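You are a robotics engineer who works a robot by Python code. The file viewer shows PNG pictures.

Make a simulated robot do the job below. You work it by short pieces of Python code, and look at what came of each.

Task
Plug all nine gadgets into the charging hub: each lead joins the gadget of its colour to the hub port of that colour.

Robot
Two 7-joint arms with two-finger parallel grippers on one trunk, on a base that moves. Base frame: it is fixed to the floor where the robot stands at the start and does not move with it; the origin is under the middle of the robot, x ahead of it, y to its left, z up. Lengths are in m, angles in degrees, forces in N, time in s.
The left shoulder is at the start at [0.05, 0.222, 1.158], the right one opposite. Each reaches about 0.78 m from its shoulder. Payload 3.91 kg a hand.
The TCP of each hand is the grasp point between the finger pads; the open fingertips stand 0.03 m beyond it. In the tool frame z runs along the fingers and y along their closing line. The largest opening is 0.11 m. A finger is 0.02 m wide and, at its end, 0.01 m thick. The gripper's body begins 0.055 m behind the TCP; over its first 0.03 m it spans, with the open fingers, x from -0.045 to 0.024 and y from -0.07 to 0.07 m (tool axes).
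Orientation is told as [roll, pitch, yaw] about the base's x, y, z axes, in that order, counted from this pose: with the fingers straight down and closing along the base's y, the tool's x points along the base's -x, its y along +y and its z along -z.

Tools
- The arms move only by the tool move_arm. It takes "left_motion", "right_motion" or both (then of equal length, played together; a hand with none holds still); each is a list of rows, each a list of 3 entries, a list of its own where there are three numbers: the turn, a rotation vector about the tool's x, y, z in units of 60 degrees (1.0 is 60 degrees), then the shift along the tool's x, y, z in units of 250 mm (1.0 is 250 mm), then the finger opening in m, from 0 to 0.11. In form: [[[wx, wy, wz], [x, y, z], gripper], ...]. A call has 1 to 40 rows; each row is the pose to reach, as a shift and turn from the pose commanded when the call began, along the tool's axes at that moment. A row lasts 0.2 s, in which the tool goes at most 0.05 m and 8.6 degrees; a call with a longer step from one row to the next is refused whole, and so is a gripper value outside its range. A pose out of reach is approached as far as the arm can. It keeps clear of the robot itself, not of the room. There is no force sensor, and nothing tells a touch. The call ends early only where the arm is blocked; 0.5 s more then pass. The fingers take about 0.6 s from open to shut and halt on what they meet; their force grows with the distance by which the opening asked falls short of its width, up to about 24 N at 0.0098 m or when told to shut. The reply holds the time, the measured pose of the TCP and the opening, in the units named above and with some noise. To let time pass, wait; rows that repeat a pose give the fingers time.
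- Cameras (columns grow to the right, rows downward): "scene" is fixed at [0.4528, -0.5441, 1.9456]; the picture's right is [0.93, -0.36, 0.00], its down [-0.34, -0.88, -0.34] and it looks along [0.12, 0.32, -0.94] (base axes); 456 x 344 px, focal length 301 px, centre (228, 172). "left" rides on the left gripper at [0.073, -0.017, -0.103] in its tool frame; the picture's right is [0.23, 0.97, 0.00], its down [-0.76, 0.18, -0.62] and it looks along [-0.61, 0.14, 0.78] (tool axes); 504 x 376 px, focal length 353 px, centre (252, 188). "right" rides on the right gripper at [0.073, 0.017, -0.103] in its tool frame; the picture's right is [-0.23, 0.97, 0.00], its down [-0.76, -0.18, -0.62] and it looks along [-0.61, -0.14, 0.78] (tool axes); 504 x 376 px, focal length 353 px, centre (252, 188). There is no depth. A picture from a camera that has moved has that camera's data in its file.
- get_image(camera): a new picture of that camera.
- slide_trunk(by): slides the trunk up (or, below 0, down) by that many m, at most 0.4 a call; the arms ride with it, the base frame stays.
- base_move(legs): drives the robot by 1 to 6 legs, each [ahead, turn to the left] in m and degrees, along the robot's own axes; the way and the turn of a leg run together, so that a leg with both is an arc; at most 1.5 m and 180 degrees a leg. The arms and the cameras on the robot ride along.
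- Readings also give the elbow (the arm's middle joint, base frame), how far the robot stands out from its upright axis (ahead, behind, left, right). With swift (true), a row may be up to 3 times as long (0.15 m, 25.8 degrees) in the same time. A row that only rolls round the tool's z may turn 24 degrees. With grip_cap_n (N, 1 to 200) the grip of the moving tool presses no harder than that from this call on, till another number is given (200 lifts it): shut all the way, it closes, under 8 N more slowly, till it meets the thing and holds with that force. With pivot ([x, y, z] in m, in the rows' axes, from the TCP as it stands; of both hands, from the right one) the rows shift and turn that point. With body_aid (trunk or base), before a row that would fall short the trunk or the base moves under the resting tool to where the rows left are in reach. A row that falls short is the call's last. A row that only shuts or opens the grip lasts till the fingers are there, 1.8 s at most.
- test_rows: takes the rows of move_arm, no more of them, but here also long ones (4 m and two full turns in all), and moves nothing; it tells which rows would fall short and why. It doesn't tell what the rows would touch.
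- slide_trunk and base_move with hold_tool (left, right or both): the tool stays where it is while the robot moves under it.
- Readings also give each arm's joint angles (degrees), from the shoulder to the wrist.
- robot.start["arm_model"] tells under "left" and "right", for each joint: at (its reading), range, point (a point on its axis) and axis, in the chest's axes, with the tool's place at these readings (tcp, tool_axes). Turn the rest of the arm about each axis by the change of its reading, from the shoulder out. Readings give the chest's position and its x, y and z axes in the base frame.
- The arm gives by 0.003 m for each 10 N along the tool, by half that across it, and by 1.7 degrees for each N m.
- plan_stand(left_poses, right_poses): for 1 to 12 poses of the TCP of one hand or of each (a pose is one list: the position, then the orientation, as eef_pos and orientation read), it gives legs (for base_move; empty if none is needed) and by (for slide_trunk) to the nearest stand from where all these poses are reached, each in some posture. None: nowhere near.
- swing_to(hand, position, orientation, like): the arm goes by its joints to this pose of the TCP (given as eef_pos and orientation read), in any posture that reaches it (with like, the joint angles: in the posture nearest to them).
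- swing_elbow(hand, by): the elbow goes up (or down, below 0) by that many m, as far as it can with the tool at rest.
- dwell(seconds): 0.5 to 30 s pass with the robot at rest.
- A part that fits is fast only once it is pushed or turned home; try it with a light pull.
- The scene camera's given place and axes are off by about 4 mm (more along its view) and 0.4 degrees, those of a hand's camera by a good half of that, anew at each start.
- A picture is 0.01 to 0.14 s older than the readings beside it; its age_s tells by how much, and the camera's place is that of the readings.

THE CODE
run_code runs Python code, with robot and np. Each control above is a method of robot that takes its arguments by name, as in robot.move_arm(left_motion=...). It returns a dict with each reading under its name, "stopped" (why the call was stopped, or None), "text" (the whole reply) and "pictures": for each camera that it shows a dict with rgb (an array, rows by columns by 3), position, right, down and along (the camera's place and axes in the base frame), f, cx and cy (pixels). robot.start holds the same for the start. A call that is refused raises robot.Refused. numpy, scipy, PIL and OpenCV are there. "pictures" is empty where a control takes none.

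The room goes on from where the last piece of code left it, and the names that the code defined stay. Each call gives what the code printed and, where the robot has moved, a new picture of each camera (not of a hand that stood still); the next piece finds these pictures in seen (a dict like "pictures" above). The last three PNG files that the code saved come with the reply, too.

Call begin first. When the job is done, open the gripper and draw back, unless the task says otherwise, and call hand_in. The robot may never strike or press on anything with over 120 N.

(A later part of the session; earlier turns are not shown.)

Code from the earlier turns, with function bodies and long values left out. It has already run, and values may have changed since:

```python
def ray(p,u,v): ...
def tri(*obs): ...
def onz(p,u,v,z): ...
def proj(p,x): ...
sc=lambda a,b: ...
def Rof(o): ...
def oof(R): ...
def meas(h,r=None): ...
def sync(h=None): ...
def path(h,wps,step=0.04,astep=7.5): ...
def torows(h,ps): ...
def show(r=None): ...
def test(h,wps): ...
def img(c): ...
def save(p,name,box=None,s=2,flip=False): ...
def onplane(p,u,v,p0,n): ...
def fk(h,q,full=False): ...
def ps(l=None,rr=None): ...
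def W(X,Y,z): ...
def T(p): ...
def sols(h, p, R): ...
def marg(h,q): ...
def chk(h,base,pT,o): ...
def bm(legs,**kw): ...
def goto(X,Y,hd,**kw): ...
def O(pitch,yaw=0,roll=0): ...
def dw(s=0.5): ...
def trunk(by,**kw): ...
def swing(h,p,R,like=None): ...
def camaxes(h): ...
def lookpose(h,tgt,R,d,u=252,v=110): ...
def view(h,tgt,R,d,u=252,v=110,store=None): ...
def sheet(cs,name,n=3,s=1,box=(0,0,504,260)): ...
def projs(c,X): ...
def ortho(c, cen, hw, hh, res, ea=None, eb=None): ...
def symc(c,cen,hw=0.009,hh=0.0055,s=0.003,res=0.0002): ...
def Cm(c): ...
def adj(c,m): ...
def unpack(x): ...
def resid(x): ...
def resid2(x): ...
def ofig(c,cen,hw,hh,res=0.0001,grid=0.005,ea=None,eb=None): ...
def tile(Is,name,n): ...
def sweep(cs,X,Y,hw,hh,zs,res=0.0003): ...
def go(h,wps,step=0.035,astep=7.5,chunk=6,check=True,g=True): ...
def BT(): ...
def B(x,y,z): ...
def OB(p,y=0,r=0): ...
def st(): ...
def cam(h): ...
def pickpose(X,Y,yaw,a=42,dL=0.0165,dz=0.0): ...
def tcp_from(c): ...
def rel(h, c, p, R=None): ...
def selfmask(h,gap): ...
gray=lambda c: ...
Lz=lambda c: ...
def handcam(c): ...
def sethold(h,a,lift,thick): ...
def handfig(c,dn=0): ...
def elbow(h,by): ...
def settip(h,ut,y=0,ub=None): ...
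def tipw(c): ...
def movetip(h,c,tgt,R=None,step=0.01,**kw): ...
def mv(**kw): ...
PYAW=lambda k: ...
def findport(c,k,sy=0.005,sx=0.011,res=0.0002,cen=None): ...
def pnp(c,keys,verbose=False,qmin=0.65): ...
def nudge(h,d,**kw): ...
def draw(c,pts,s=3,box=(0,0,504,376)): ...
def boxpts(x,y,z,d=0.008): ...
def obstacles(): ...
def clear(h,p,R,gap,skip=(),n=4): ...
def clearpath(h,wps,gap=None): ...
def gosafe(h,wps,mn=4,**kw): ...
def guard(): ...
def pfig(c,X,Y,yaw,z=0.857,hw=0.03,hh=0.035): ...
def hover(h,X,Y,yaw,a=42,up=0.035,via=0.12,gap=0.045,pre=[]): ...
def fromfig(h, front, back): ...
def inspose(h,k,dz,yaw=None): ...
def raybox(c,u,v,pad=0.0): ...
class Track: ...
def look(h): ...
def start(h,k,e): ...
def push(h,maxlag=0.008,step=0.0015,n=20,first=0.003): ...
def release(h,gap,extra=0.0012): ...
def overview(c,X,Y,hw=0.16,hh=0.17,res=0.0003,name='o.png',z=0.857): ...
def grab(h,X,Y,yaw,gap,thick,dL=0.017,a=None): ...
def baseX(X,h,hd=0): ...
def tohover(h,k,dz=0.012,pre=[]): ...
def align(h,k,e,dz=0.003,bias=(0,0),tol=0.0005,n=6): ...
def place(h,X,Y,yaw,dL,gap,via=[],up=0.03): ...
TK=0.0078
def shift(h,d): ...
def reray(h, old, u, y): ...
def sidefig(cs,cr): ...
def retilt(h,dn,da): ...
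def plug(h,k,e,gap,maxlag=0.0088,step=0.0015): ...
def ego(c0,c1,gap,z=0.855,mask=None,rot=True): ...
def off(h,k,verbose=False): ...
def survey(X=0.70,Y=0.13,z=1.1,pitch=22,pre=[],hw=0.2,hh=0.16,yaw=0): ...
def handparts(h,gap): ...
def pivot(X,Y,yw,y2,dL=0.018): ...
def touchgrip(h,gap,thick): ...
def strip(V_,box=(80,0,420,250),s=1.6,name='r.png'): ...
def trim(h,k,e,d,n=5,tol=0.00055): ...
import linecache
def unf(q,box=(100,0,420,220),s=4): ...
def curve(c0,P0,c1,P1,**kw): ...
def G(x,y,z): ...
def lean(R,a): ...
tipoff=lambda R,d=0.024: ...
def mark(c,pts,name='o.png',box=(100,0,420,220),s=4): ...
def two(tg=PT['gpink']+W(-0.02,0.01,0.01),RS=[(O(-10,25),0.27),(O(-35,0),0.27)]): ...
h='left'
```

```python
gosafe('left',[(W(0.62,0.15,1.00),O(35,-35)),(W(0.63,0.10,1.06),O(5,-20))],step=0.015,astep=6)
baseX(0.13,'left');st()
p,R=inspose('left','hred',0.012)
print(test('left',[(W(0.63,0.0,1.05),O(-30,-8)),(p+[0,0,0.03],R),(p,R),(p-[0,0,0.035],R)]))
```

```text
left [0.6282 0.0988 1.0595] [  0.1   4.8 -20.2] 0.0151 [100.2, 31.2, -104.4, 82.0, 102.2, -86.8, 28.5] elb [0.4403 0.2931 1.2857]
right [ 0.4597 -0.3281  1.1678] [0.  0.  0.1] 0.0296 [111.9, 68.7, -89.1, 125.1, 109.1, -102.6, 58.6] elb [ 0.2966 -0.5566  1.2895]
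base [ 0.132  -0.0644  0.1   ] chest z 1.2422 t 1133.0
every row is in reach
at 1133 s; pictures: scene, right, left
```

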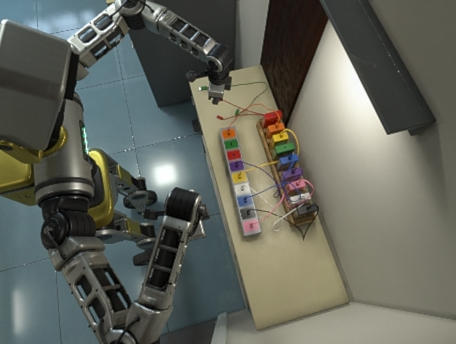

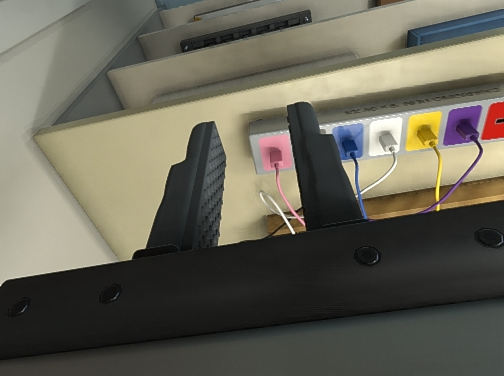

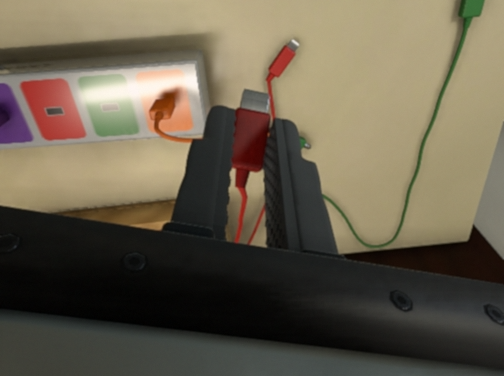

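```python
S_=[img('scene')]
for wp in [(W(0.62,0.03,1.06),O(-15,-12)),(W(0.615,-0.04,1.04),O(-35,-6)),(W(0.62,-0.062,0.99),O(-47,-3.3))]:
    gosafe('left',[wp],step=0.012,astep=5);dw();S_.append(img('scene'))
sheet(S_,'s.png',2,7,(190,70,300,170))
```

```text
at 1141 s; pictures: scene, left, s.png
```

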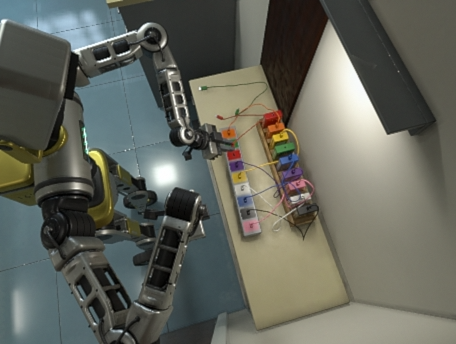

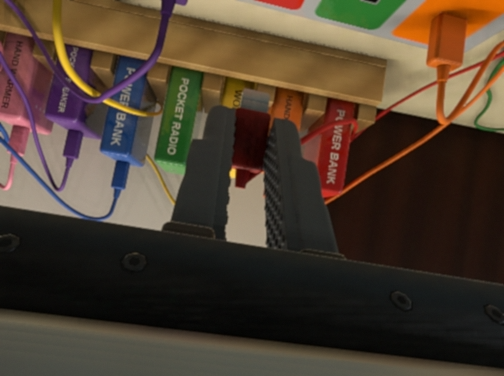

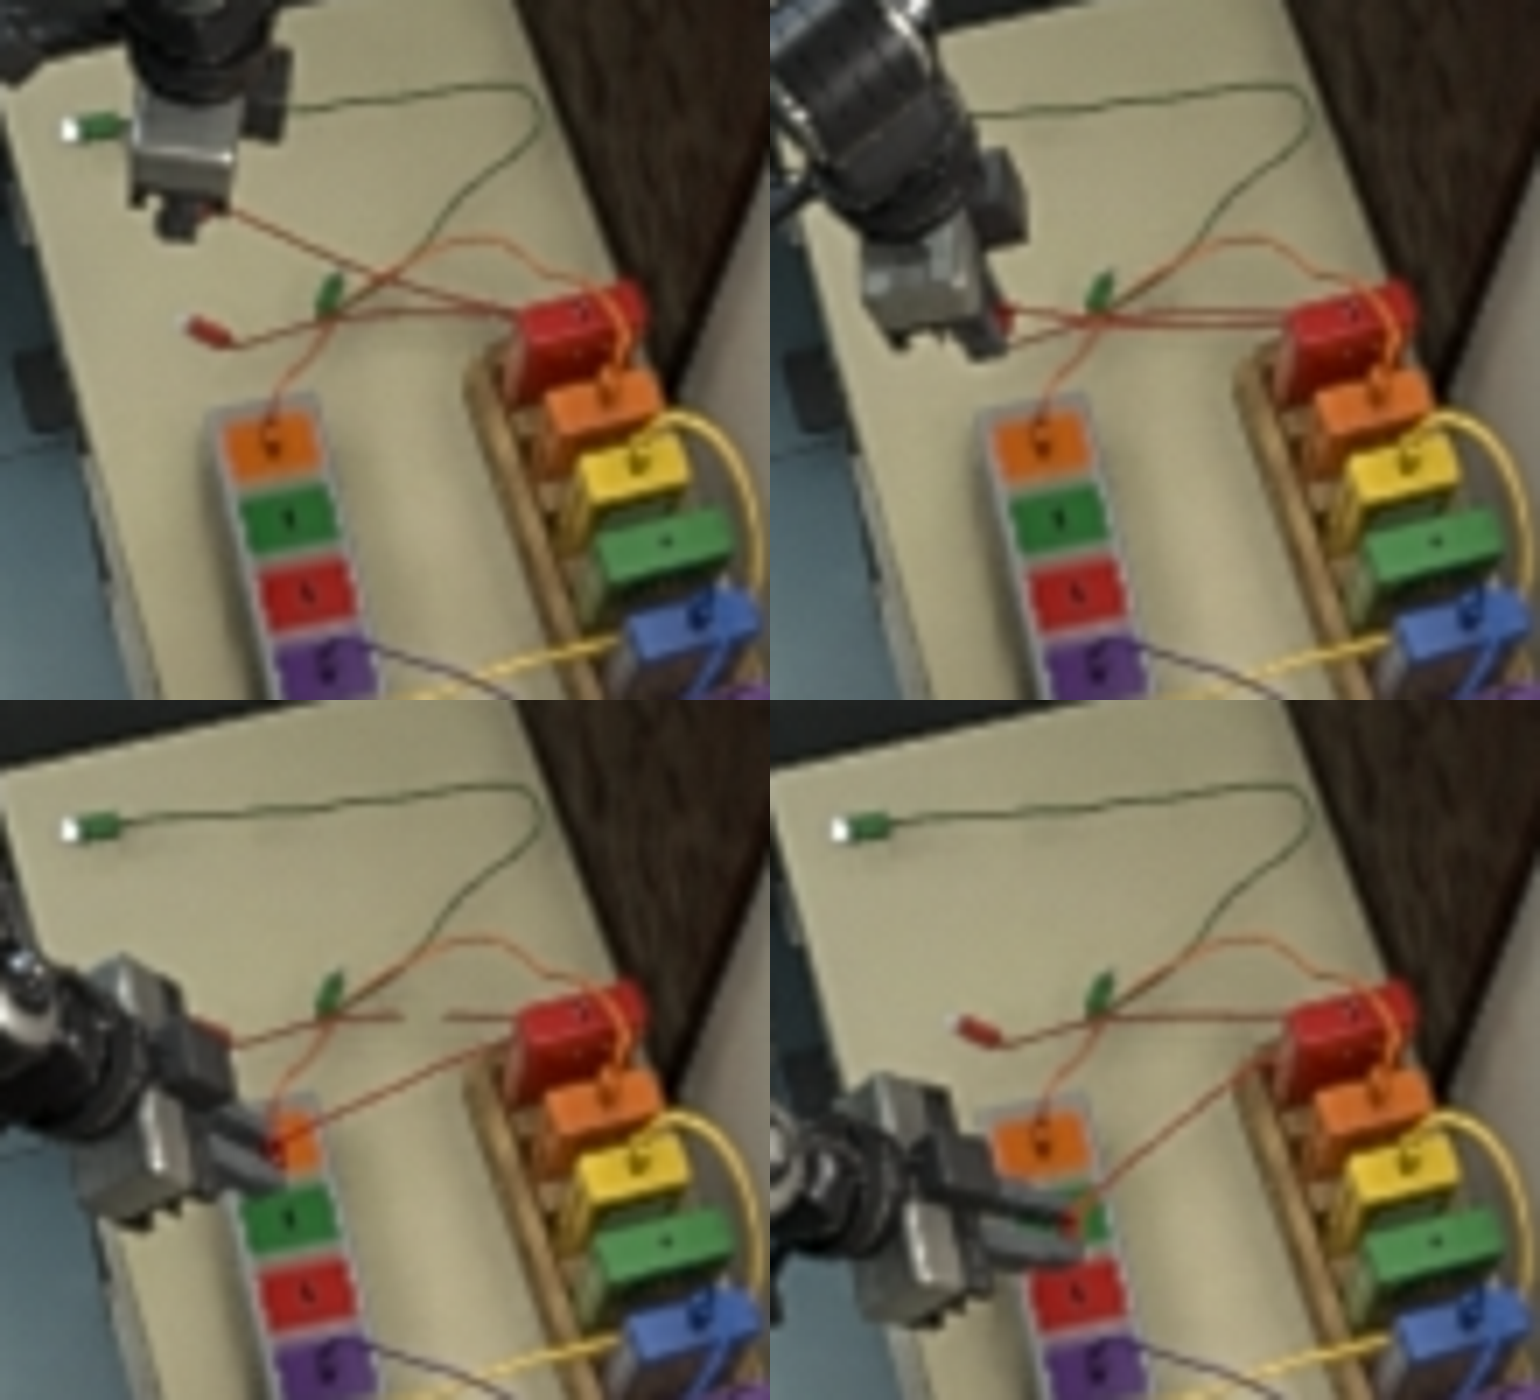

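```python
e=tohover('left','hred')
e,d=align('left','hred',e)
e,d=trim('left','hred',e,d)
save(e,'r.png',(20,0,500,200),3,True)
```

```text
seated clearance [(2.6, 'fing', 'hub'), (15.0, 'fing', 'plughpurple'), (42.6, 'fing', 'table'), (58.0, 'fing', 'plughorange')]
hgreen [-1.7  0.2  0. ] 0.9
hred [-1.8  0.7  0. ] 0.65
  tip [ 1.56  0.28 12.01] ori [  0.3 -48.1  -3.4] [('hgreen', 0.04), ('hred', 0.04)]
left [ 0.6269 -0.0602  0.9408] [  0.4 -48.2  -3.4] 0.0151 [85.6, 11.0, -119.4, 98.9, 27.7, -70.2, 111.3] elb [0.4742 0.196  1.2106]
right [ 0.4598 -0.3281  1.1677] [0.  0.  0.1] 0.0296 [111.8, 68.8, -89.2, 125.2, 108.9, -102.5, 58.6] elb [ 0.2966 -0.5566  1.2895]
base [ 0.1319 -0.0644  0.1   ] chest z 1.243 t 1141.8
  tip [-0.24  0.19  4.9 ] ori [  0.2 -48.7  -3.3] [('hgreen', 0.03), ('hred', 0.02)]
  tip [-0.14  0.31  3.67] ori [  0.1 -48.7  -3.3] [('hgreen', 0.02), ('hred', 0.02)]
at 1144 s; pictures: scene, left, o.png, r.png
```

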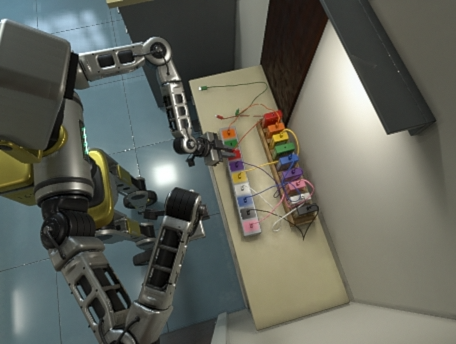

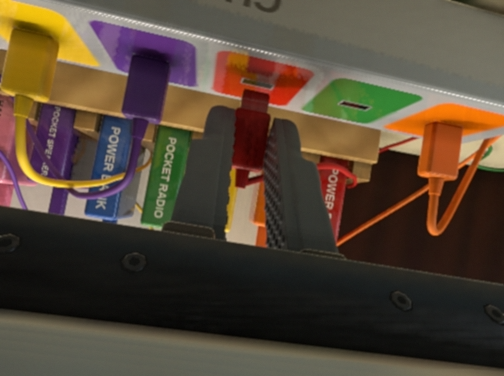

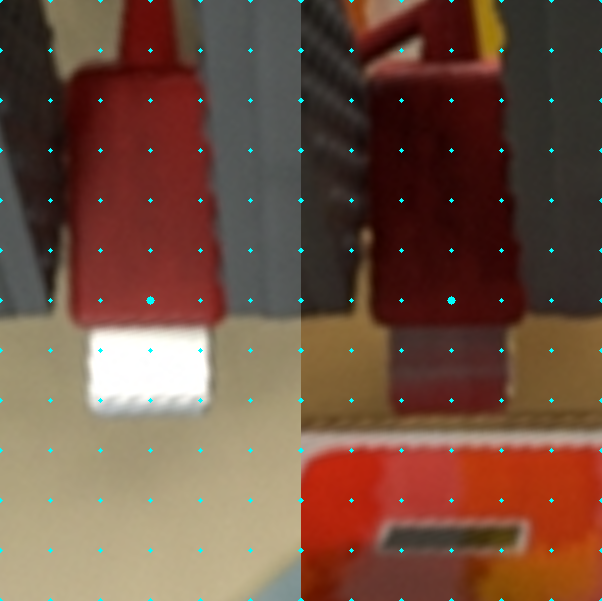

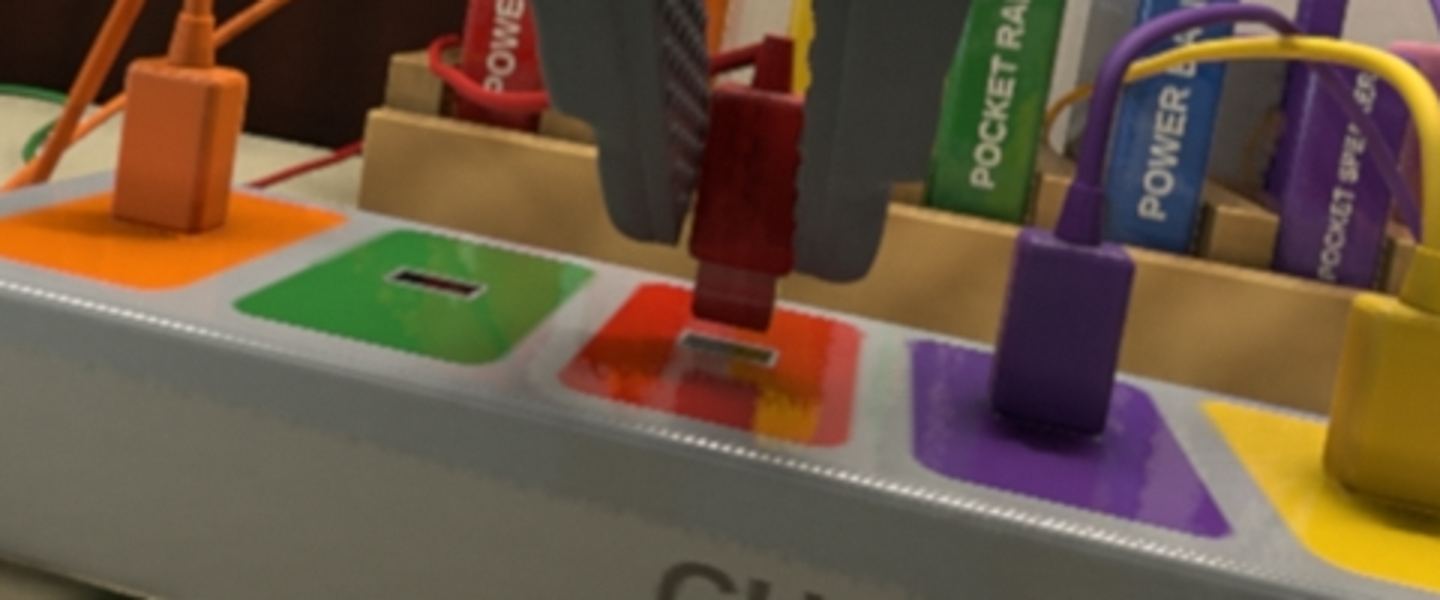

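```python
ok=plug('left','hred',e,0.024)
```

```text
cmd 1.2 tip [0.01 0.47 2.17] ori [  0.1 -48.7  -3.3] 113
  cmd -0.3 tip [-0.22 -0.16  1.22] ori [  0.1 -48.6  -3.3] 77
  cmd -1.8 tip [ 0.01 -0.21  0.19] ori [  0.1 -48.7  -3.3] 72
  cmd -3.3 tip [ 0.49  0.15 -0.98] ori [  0.1 -48.8  -3.2] 65
  cmd -4.8 tip [ 0.42  0.05 -2.18] ori [  0.2 -49.   -3.2] 66
  cmd -6.3 tip [ 0.5  -0.04 -2.83] ori [  0.2 -49.2  -3.3] 66
  cmd -7.8 tip [ 0.54 -0.05 -3.11] ori [  0.3 -49.2  -3.3] 62
  cmd -9.3 tip [ 0.43 -0.25 -4.23] ori [  0.5 -49.3  -3.3] 54
  cmd -10.8 tip [ 0.52 -0.21 -4.43] ori [  0.1 -49.3  -3.4] 57
  cmd -12.3 tip [ 0.36 -0.31 -4.64] ori [  0.2 -49.4  -3.3] 55
  cmd -13.8 tip [ 0.49 -0.27 -7.48] ori [  0.1 -49.4  -3.4] 46
  cmd -15.3 tip [ 0.48 -0.26 -8.55] ori [  0.  -49.4  -3.3] 45
  cmd -16.8 tip [ 0.66 -0.16 -9.18] ori [  0.1 -49.6  -3.3] 49
  cmd -18.3 tip [ 0.46 -0.38 -9.13] ori [  0.1 -49.7  -3.3] 49
depth 9.13 of 9.3 lag 9.2 True
  cmd -11.3 tip [ 0.36 -0.33 -9.09] ori [ -0.1 -49.2  -3.3] 43
at 1155 s; pictures: scene, left, r.png
```

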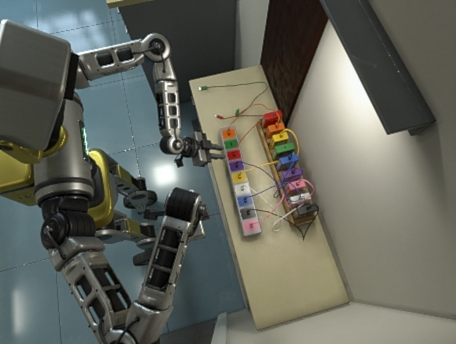

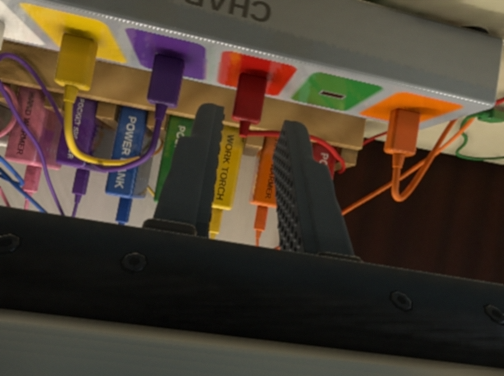

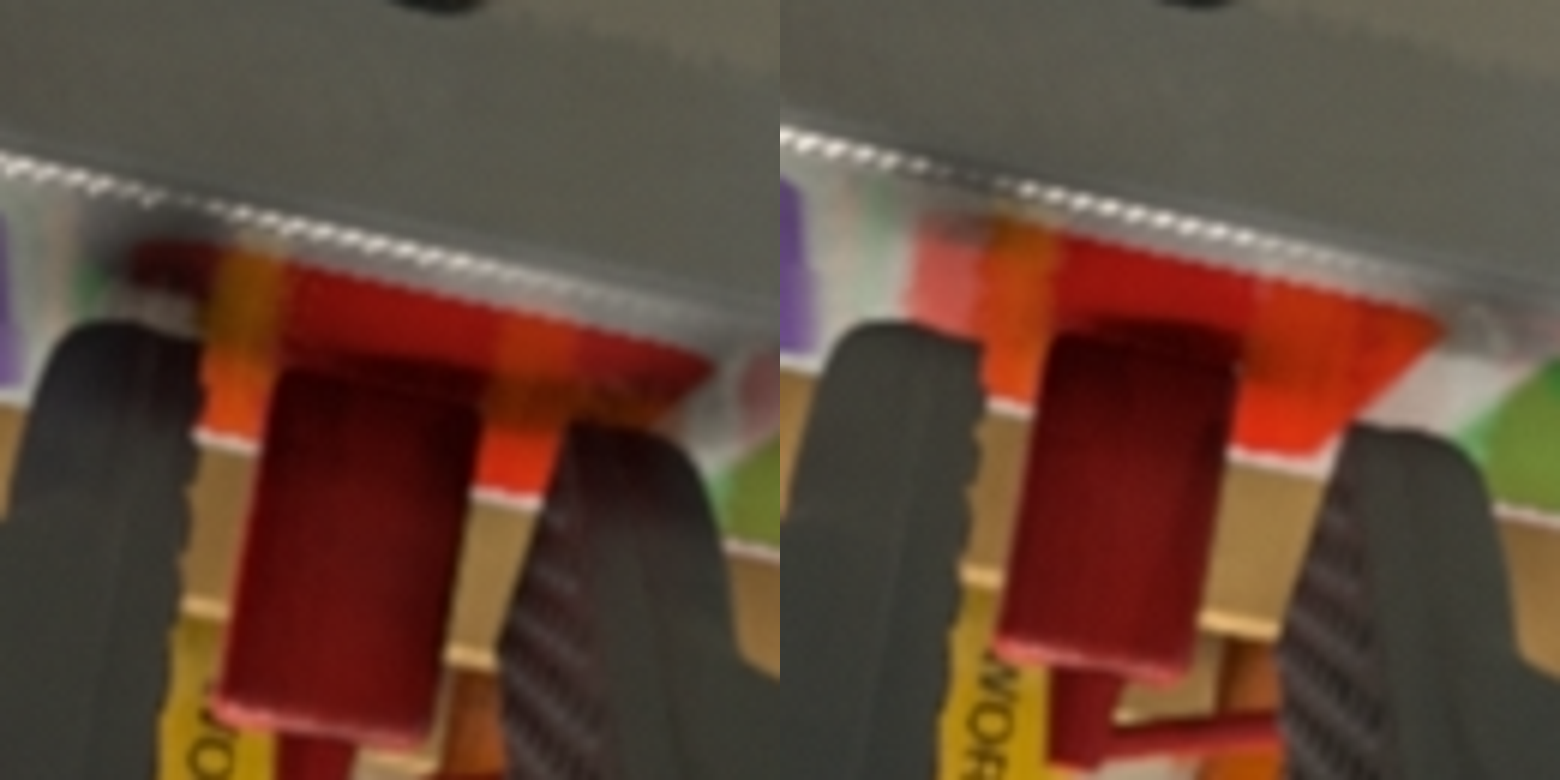

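```python
gosafe('left',[(W(0.59,-0.04,1.05),O(-30,-3)),(B(0.40,0.20,1.15),OB(0))])
baseX(0.268,None)
c=survey(0.70,0.13,1.10,16);st()
for yw in (-38,-25,-15):
    p,R=pickpose(0.640,0.133,yw,41,0.018);print(yw,clear('left',p,R,0.021,skip=[('fing','table')]))
```

```text
left [0.6972 0.1297 1.1017] [ 0. 16. -0.] 0.1104 [102.5, 40.7, -100.0, 91.4, 111.7, -98.5, 50.5] elb [0.5492 0.34   1.2907]
right [ 0.5949 -0.328   1.1688] [0. 0. 0.] 0.0296 [111.8, 68.7, -89.2, 125.1, 109.0, -102.5, 58.6] elb [ 0.4311 -0.5549  1.2914]
base [ 0.2627 -0.0605 -0.2   ] chest z 1.2433 t 1161.3
-38 [(5.3, 'box', 'hub'), (5.6, 'rail', 'plughorange'), (9.7, 'flange', 'gred'), (14.3, 'rail', 'hub')]
-25 [(10.4, 'flange', 'gred'), (14.9, 'rail', 'hub'), (17.7, 'box', 'hub'), (20.9, 'rail', 'plughorange')]
-15 [(22.8, 'rail', 'hub'), (24.0, 'flange', 'gred'), (28.8, 'box', 'hub'), (31.7, 'rail', 'plughorange')]
at 1161 s; pictures: scene, right, left, o.png
```

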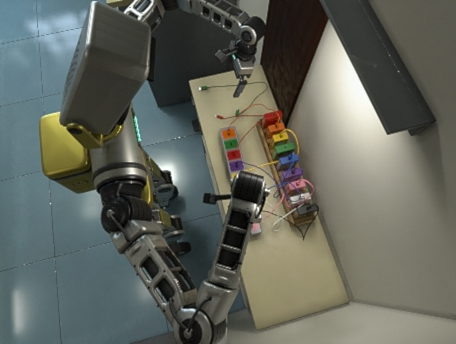

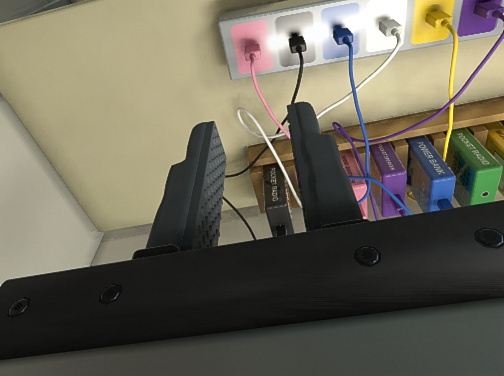

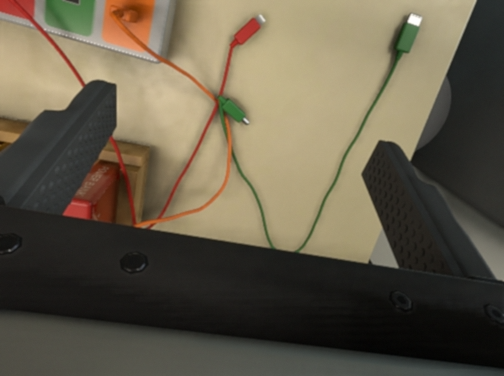

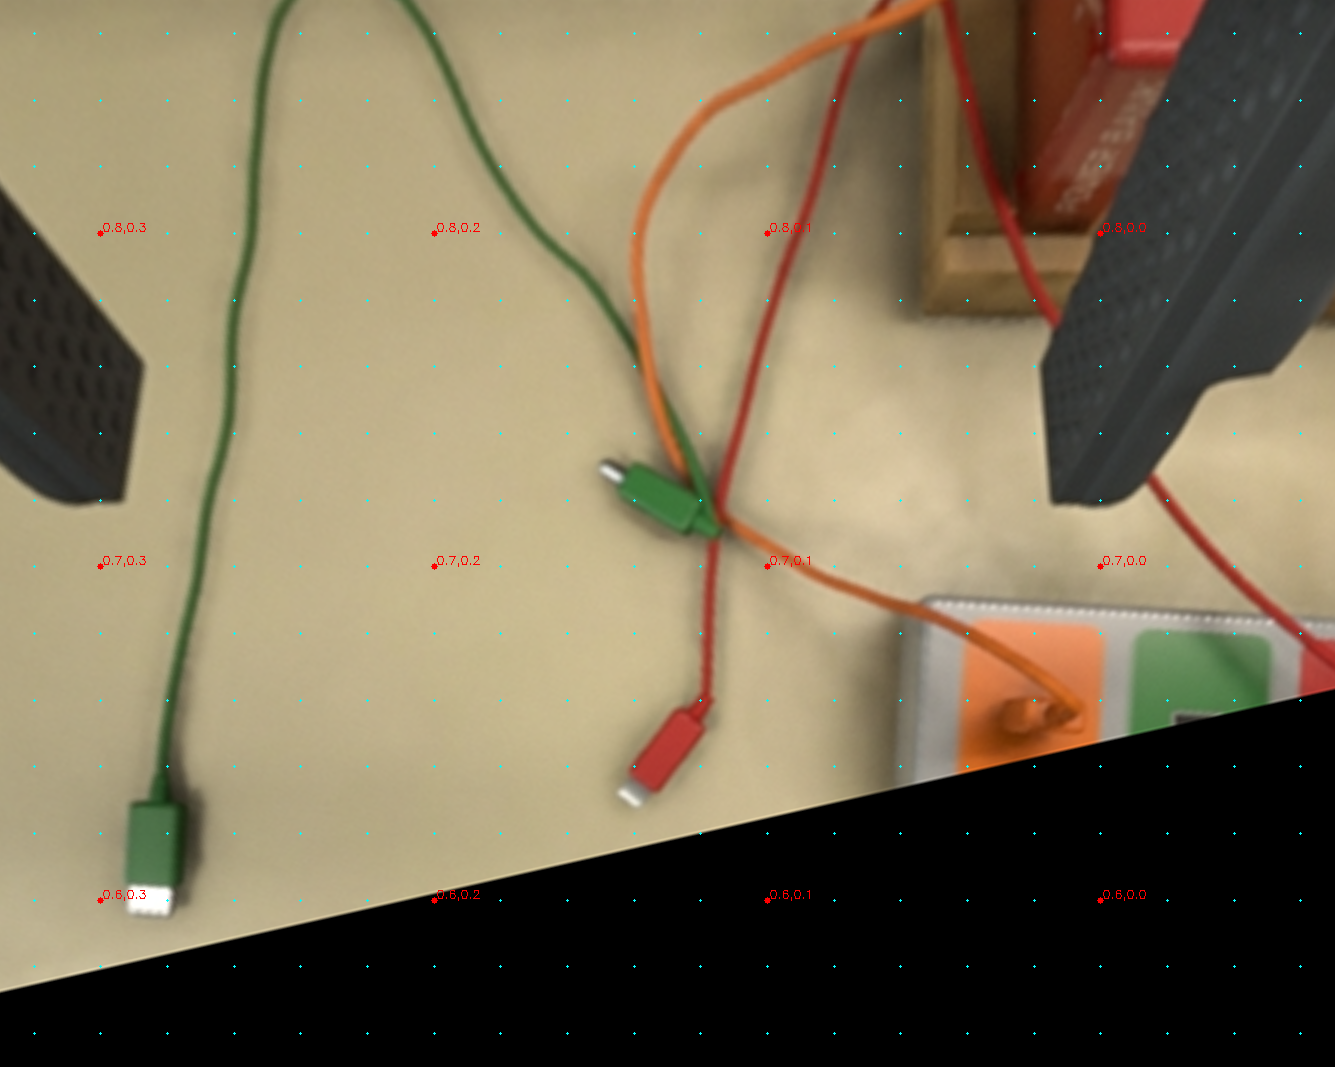

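```python
hover('left',0.6045,0.285,-2,gap=0.04)
```

```text
grasp clearance [(38.4, 'box', 'table'), (53.2, 'rail', 'table'), (71.0, 'flange', 'wall'), (78.8, 'flange', 'table')]
left [0.6327 0.2873 0.9124] [ 0.3 41.9 -1.9] 0.0397 [81.1, 48.6, -112.7, 73.0, 108.0, -99.5, 20.0] elb [0.5252 0.3675 1.1951]
right [ 0.595  -0.3281  1.1688] [0. 0. 0.] 0.0296 [112.4, 68.5, -88.8, 124.7, 109.6, -103.1, 58.7] elb [ 0.4339 -0.554   1.2864]
base [ 0.2627 -0.0605 -0.2   ] chest z 1.2377 t 1165.1
at 1165 s; pictures: scene, left, o.png
```

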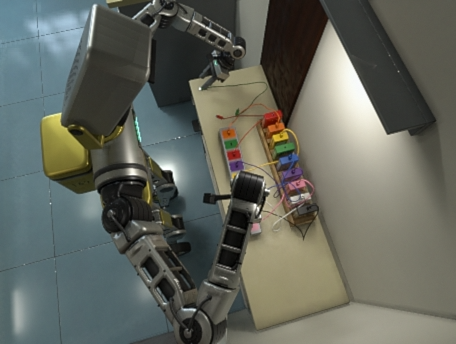

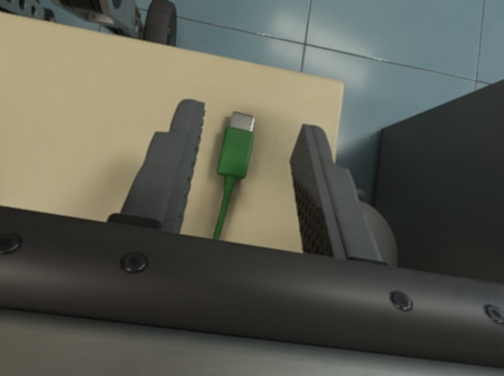

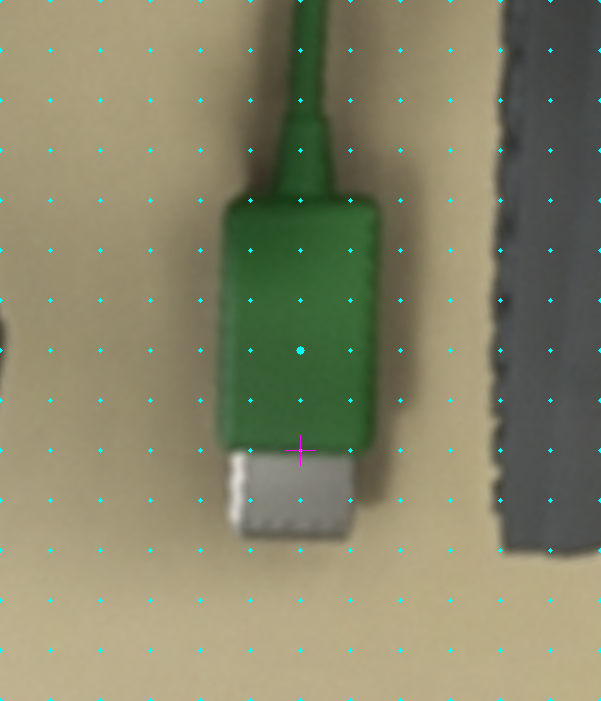

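```python
h='left'
grab(h,*fromfig(h,(295,450),(303,198)),0.025,TK,dL=0.0178)
```

```text
[ 0.6045  0.2855 -3.8183] [(38.4, 'box', 'table'), (53.2, 'rail', 'table'), (69.9, 'flange', 'wall'), (78.8, 'flange', 'table')]
descent [853.3 853.  852.2 851.5 850.3 850.  850.1] 22
gap 0.0149 lift 0.0015528452526788472 a 41.914738729674404 ori [ 0.0045 41.9164 -9.7531]
gap 0.0149
at 1173 s; pictures: scene, left, o.png
```

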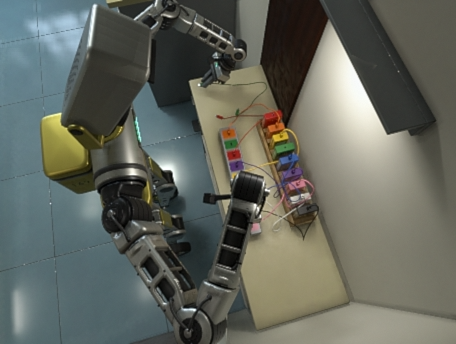

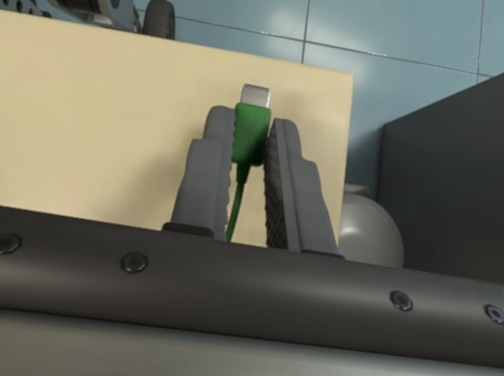

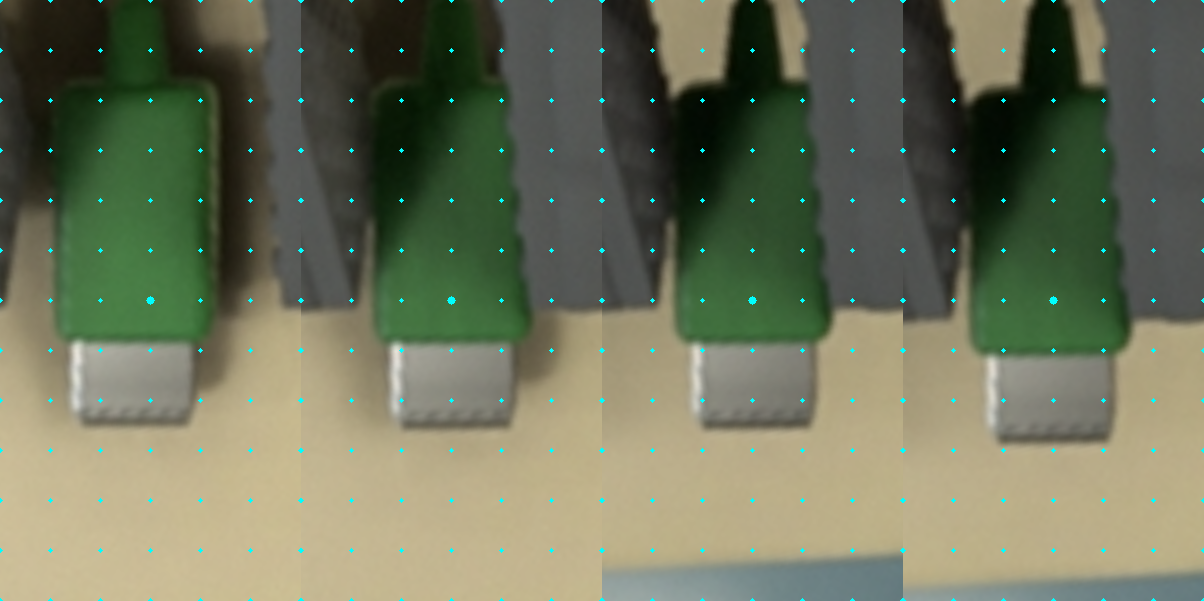

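```python
settip('left',0.0286,0.00035,0.0193)
R=O(-22,62);pr=lookpose('right',W(0.75,0.13,0.92),R,0.40,252,110)
gosafe('right',[(W(0.62,-0.2,1.15),O(-10,25),0.11),(pr,R,0.11)]);V_=[]
for wp in [(W(0.68,0.28,1.08),O(15,0)),(W(0.74,0.27,1.20),O(-10,0)),(W(0.755,0.265,1.26),O(-20,0))]:
    gosafe('left',[wp],step=0.015,astep=5);dw();V_.append(cam('right'))
strip(V_)
```

```text
at 1187 s; pictures: scene, right, left, r.png
```

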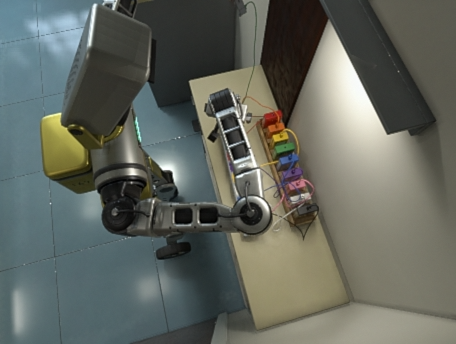

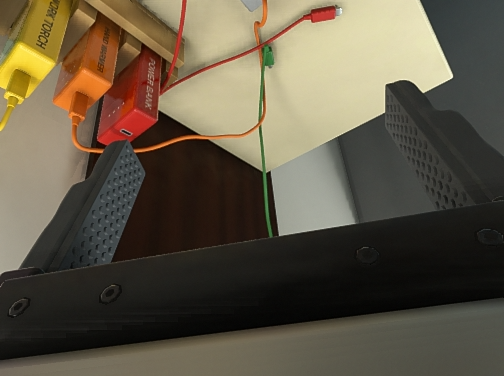

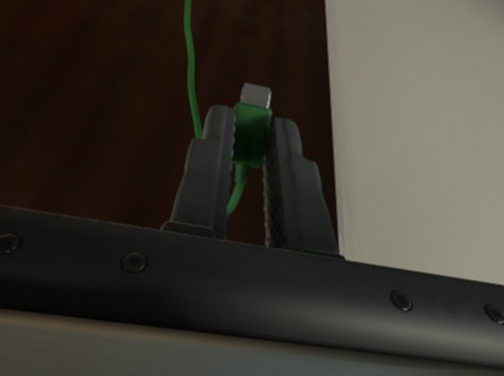

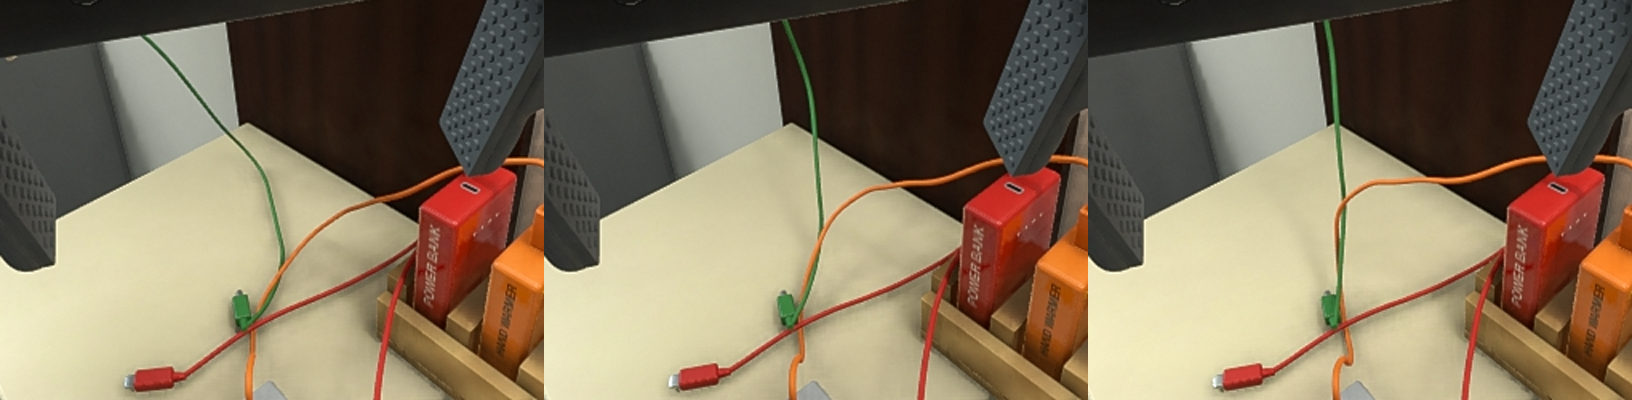

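```python
V_=[]
for wp in [(W(0.765,0.27,1.29),O(-25,0)),(W(0.77,0.27,1.32),O(-30,0)),(W(0.775,0.27,1.35),O(-34,0))]:
    gosafe('left',[wp],step=0.008,astep=5);dw();V_.append(cam('right'))
strip(V_)
```

```text
at 1192 s; pictures: scene, left, r.png
```

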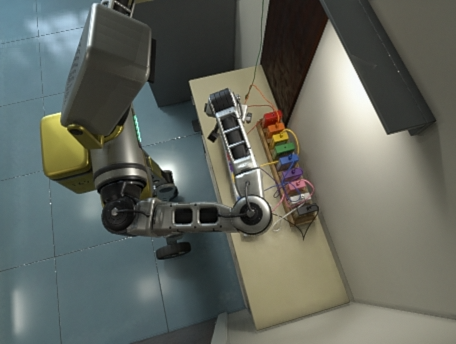

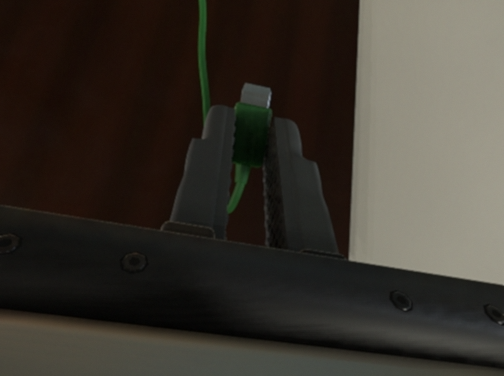

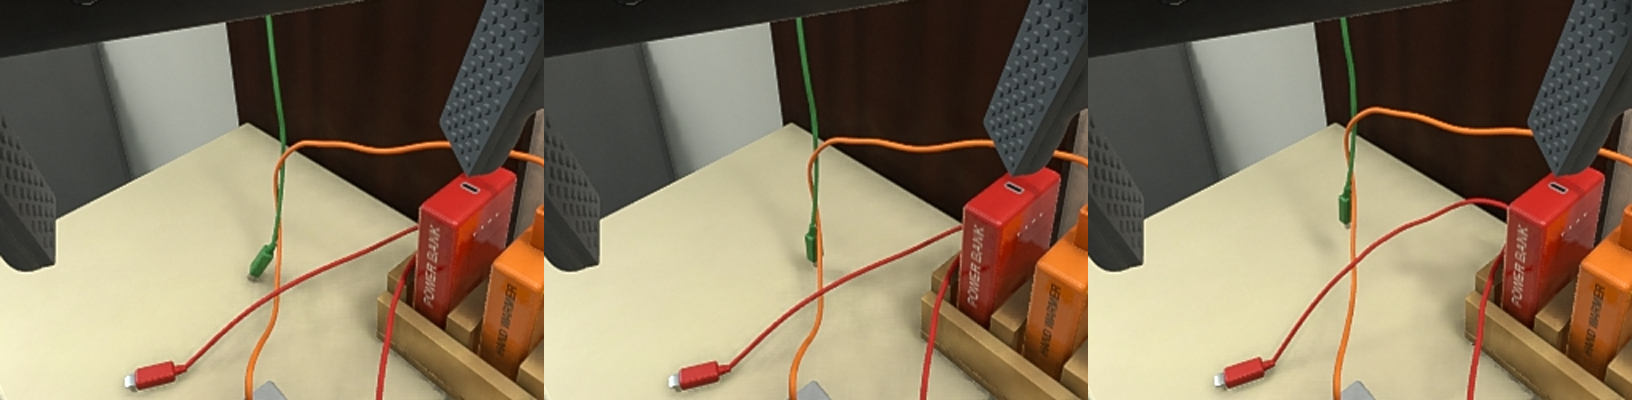

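```python
V_=[]
for wp in [(W(0.775,0.24,1.385),O(-38,0)),(W(0.775,0.22,1.41),O(-42,0)),(W(0.775,0.21,1.43),O(-44,0))]:
    gosafe('left',[wp],step=0.007,astep=5);dw();V_.append(cam('right'))
strip(V_)
```

```text
at 1199 s; pictures: scene, left, r.png
```

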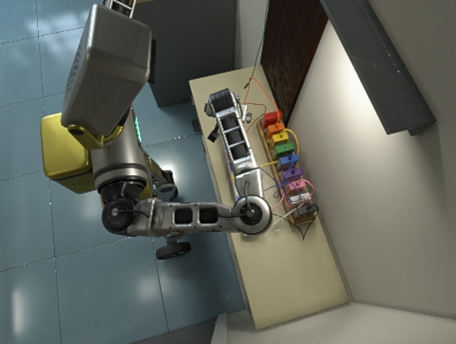

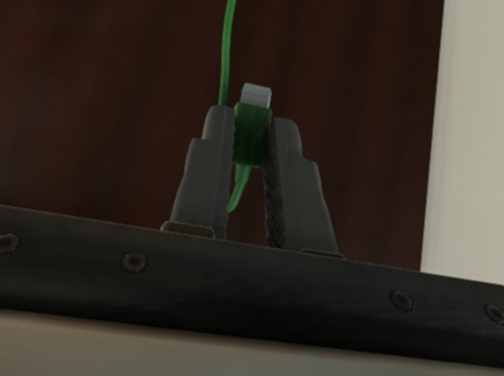

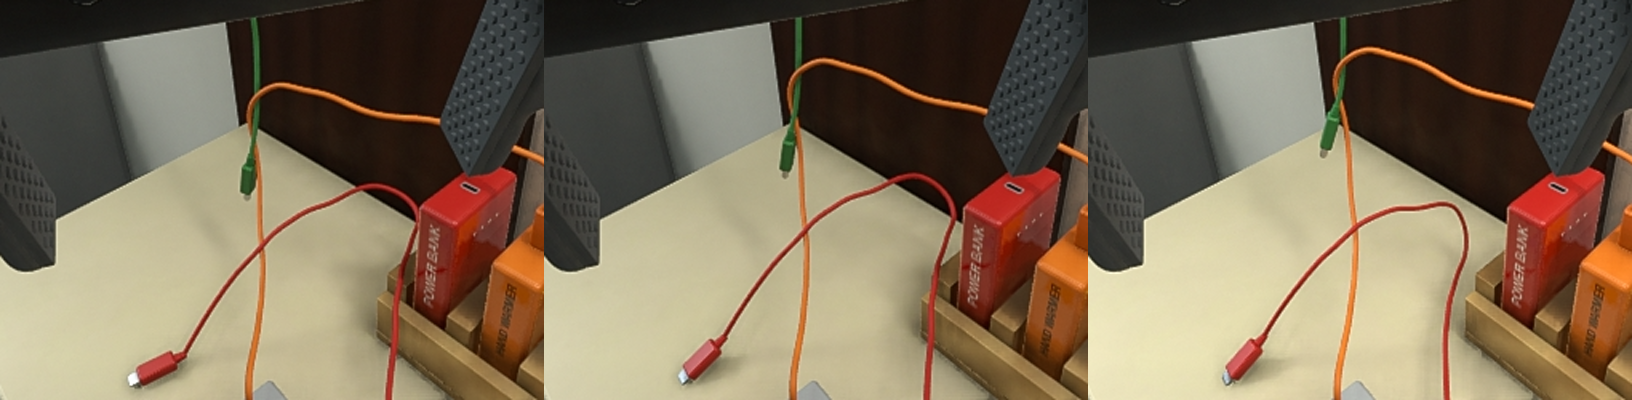

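```python
V_=[]
for wp in [(W(0.765,0.20,1.445),O(-45,0)),(W(0.76,0.19,1.46),O(-45,0)),(W(0.755,0.18,1.475),O(-45,0))]:
    gosafe('left',[wp],step=0.006,astep=5);dw(1);V_.append(cam('right'))
strip(V_)
```

```text
at 1208 s; pictures: scene, left, r.png
```

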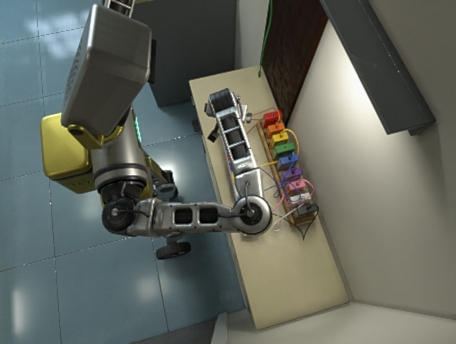

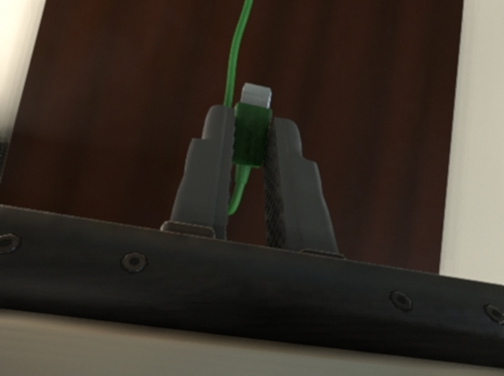

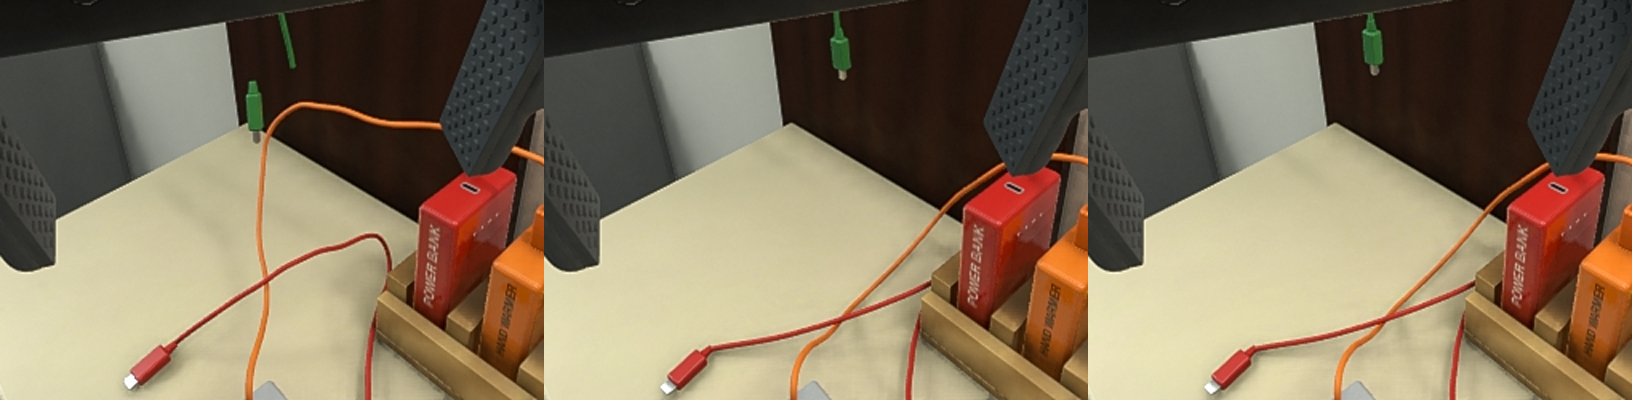

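```python
go('left',[(W(0.70,0.24,1.45),O(-45,0))],step=0.012)
go('right',[(W(0.62,-0.15,1.15),O(-15,40),0.11)])
baseX(0.13,None);st()
R=O(-22,62);pr=lookpose('right',W(0.68,0.23,0.88),R,0.45,252,110);print(T(pr))
gosafe('right',[(pr,R,0.11)])
print(test('left',[(W(0.565,0.24,1.365),O(-45,0)),(W(0.67,0.24,1.315),O(-45,0)),(W(0.76,0.22,1.19),O(-45,0))]))
go('left',[(W(0.565,0.24,1.365),O(-45,0))],step=0.01);dw(3)
c=cam('right');save(c,'r.png',(80,0,420,250),3,True)
```

```text
left [0.5659 0.2411 1.4492] [ -0.  -44.8  -0.2] 0.0148 [139.4, 56.3, -83.6, 92.5, 93.0, -100.1, 36.5] elb [0.2996 0.3939 1.3773]
right [ 0.4846 -0.1501  1.1518] [  0.2 -14.8  39.9] 0.1098 [106.1, 41.0, -85.9, 125.9, 97.8, -84.2, 46.4] elb [ 0.4085 -0.467   1.3063]
base [ 0.1299 -0.0637 -0.1   ] chest z 1.2397 t 1214.4
[0.5505 0.0456 1.1146]
every row is in reach
at 1224 s; pictures: scene, right, left, r.png
```

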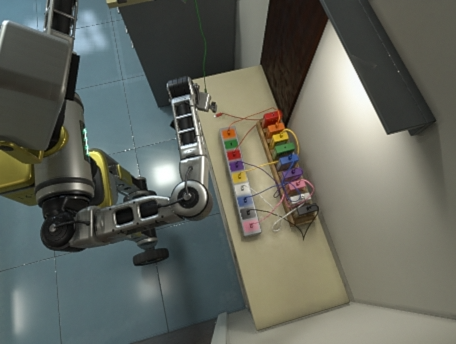

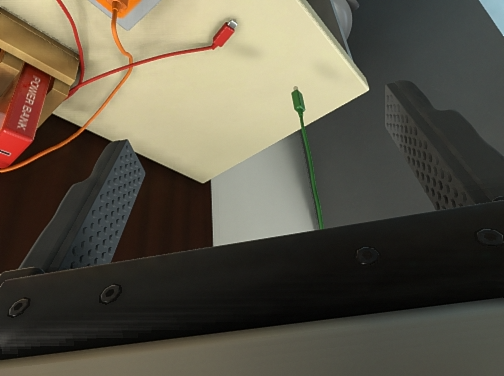

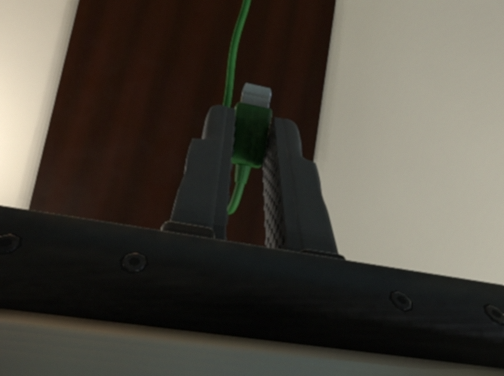

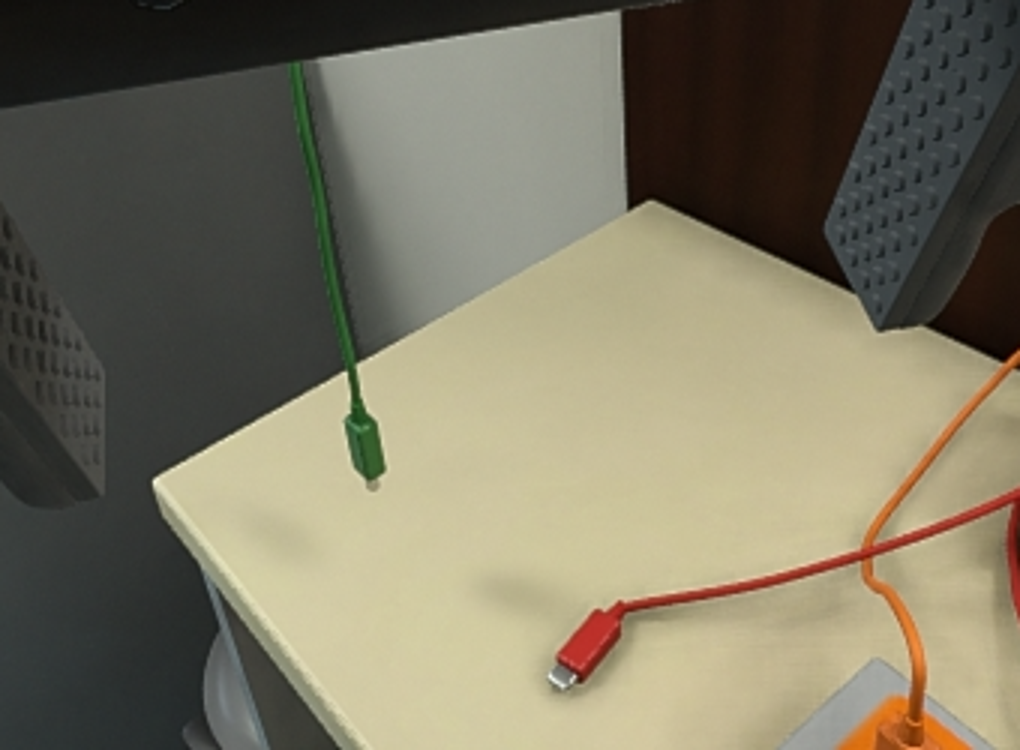

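```python
print(T(onplane(c,296,87,W(0,0.24,0),W(0,1,0))))
V_=[]
for wp in [[(W(0.565,0.24,1.338),O(-45,0))],[(W(0.575,0.24,1.33),O(-45,0)),(W(0.62,0.24,1.322),O(-45,0))],[(W(0.67,0.24,1.308),O(-45,0))],[(W(0.715,0.24,1.285),O(-45,0))],[(W(0.75,0.24,1.245),O(-45,0))],[(W(0.76,0.235,1.19),O(-45,0))]]:
    go('left',wp,step=0.008,astep=4);V_.append(cam('right'))
strip(V_,(130,0,400,200),2)
```

```text
[0.6221 0.24   0.8761]
at 1239 s; pictures: scene, left, r.png
```

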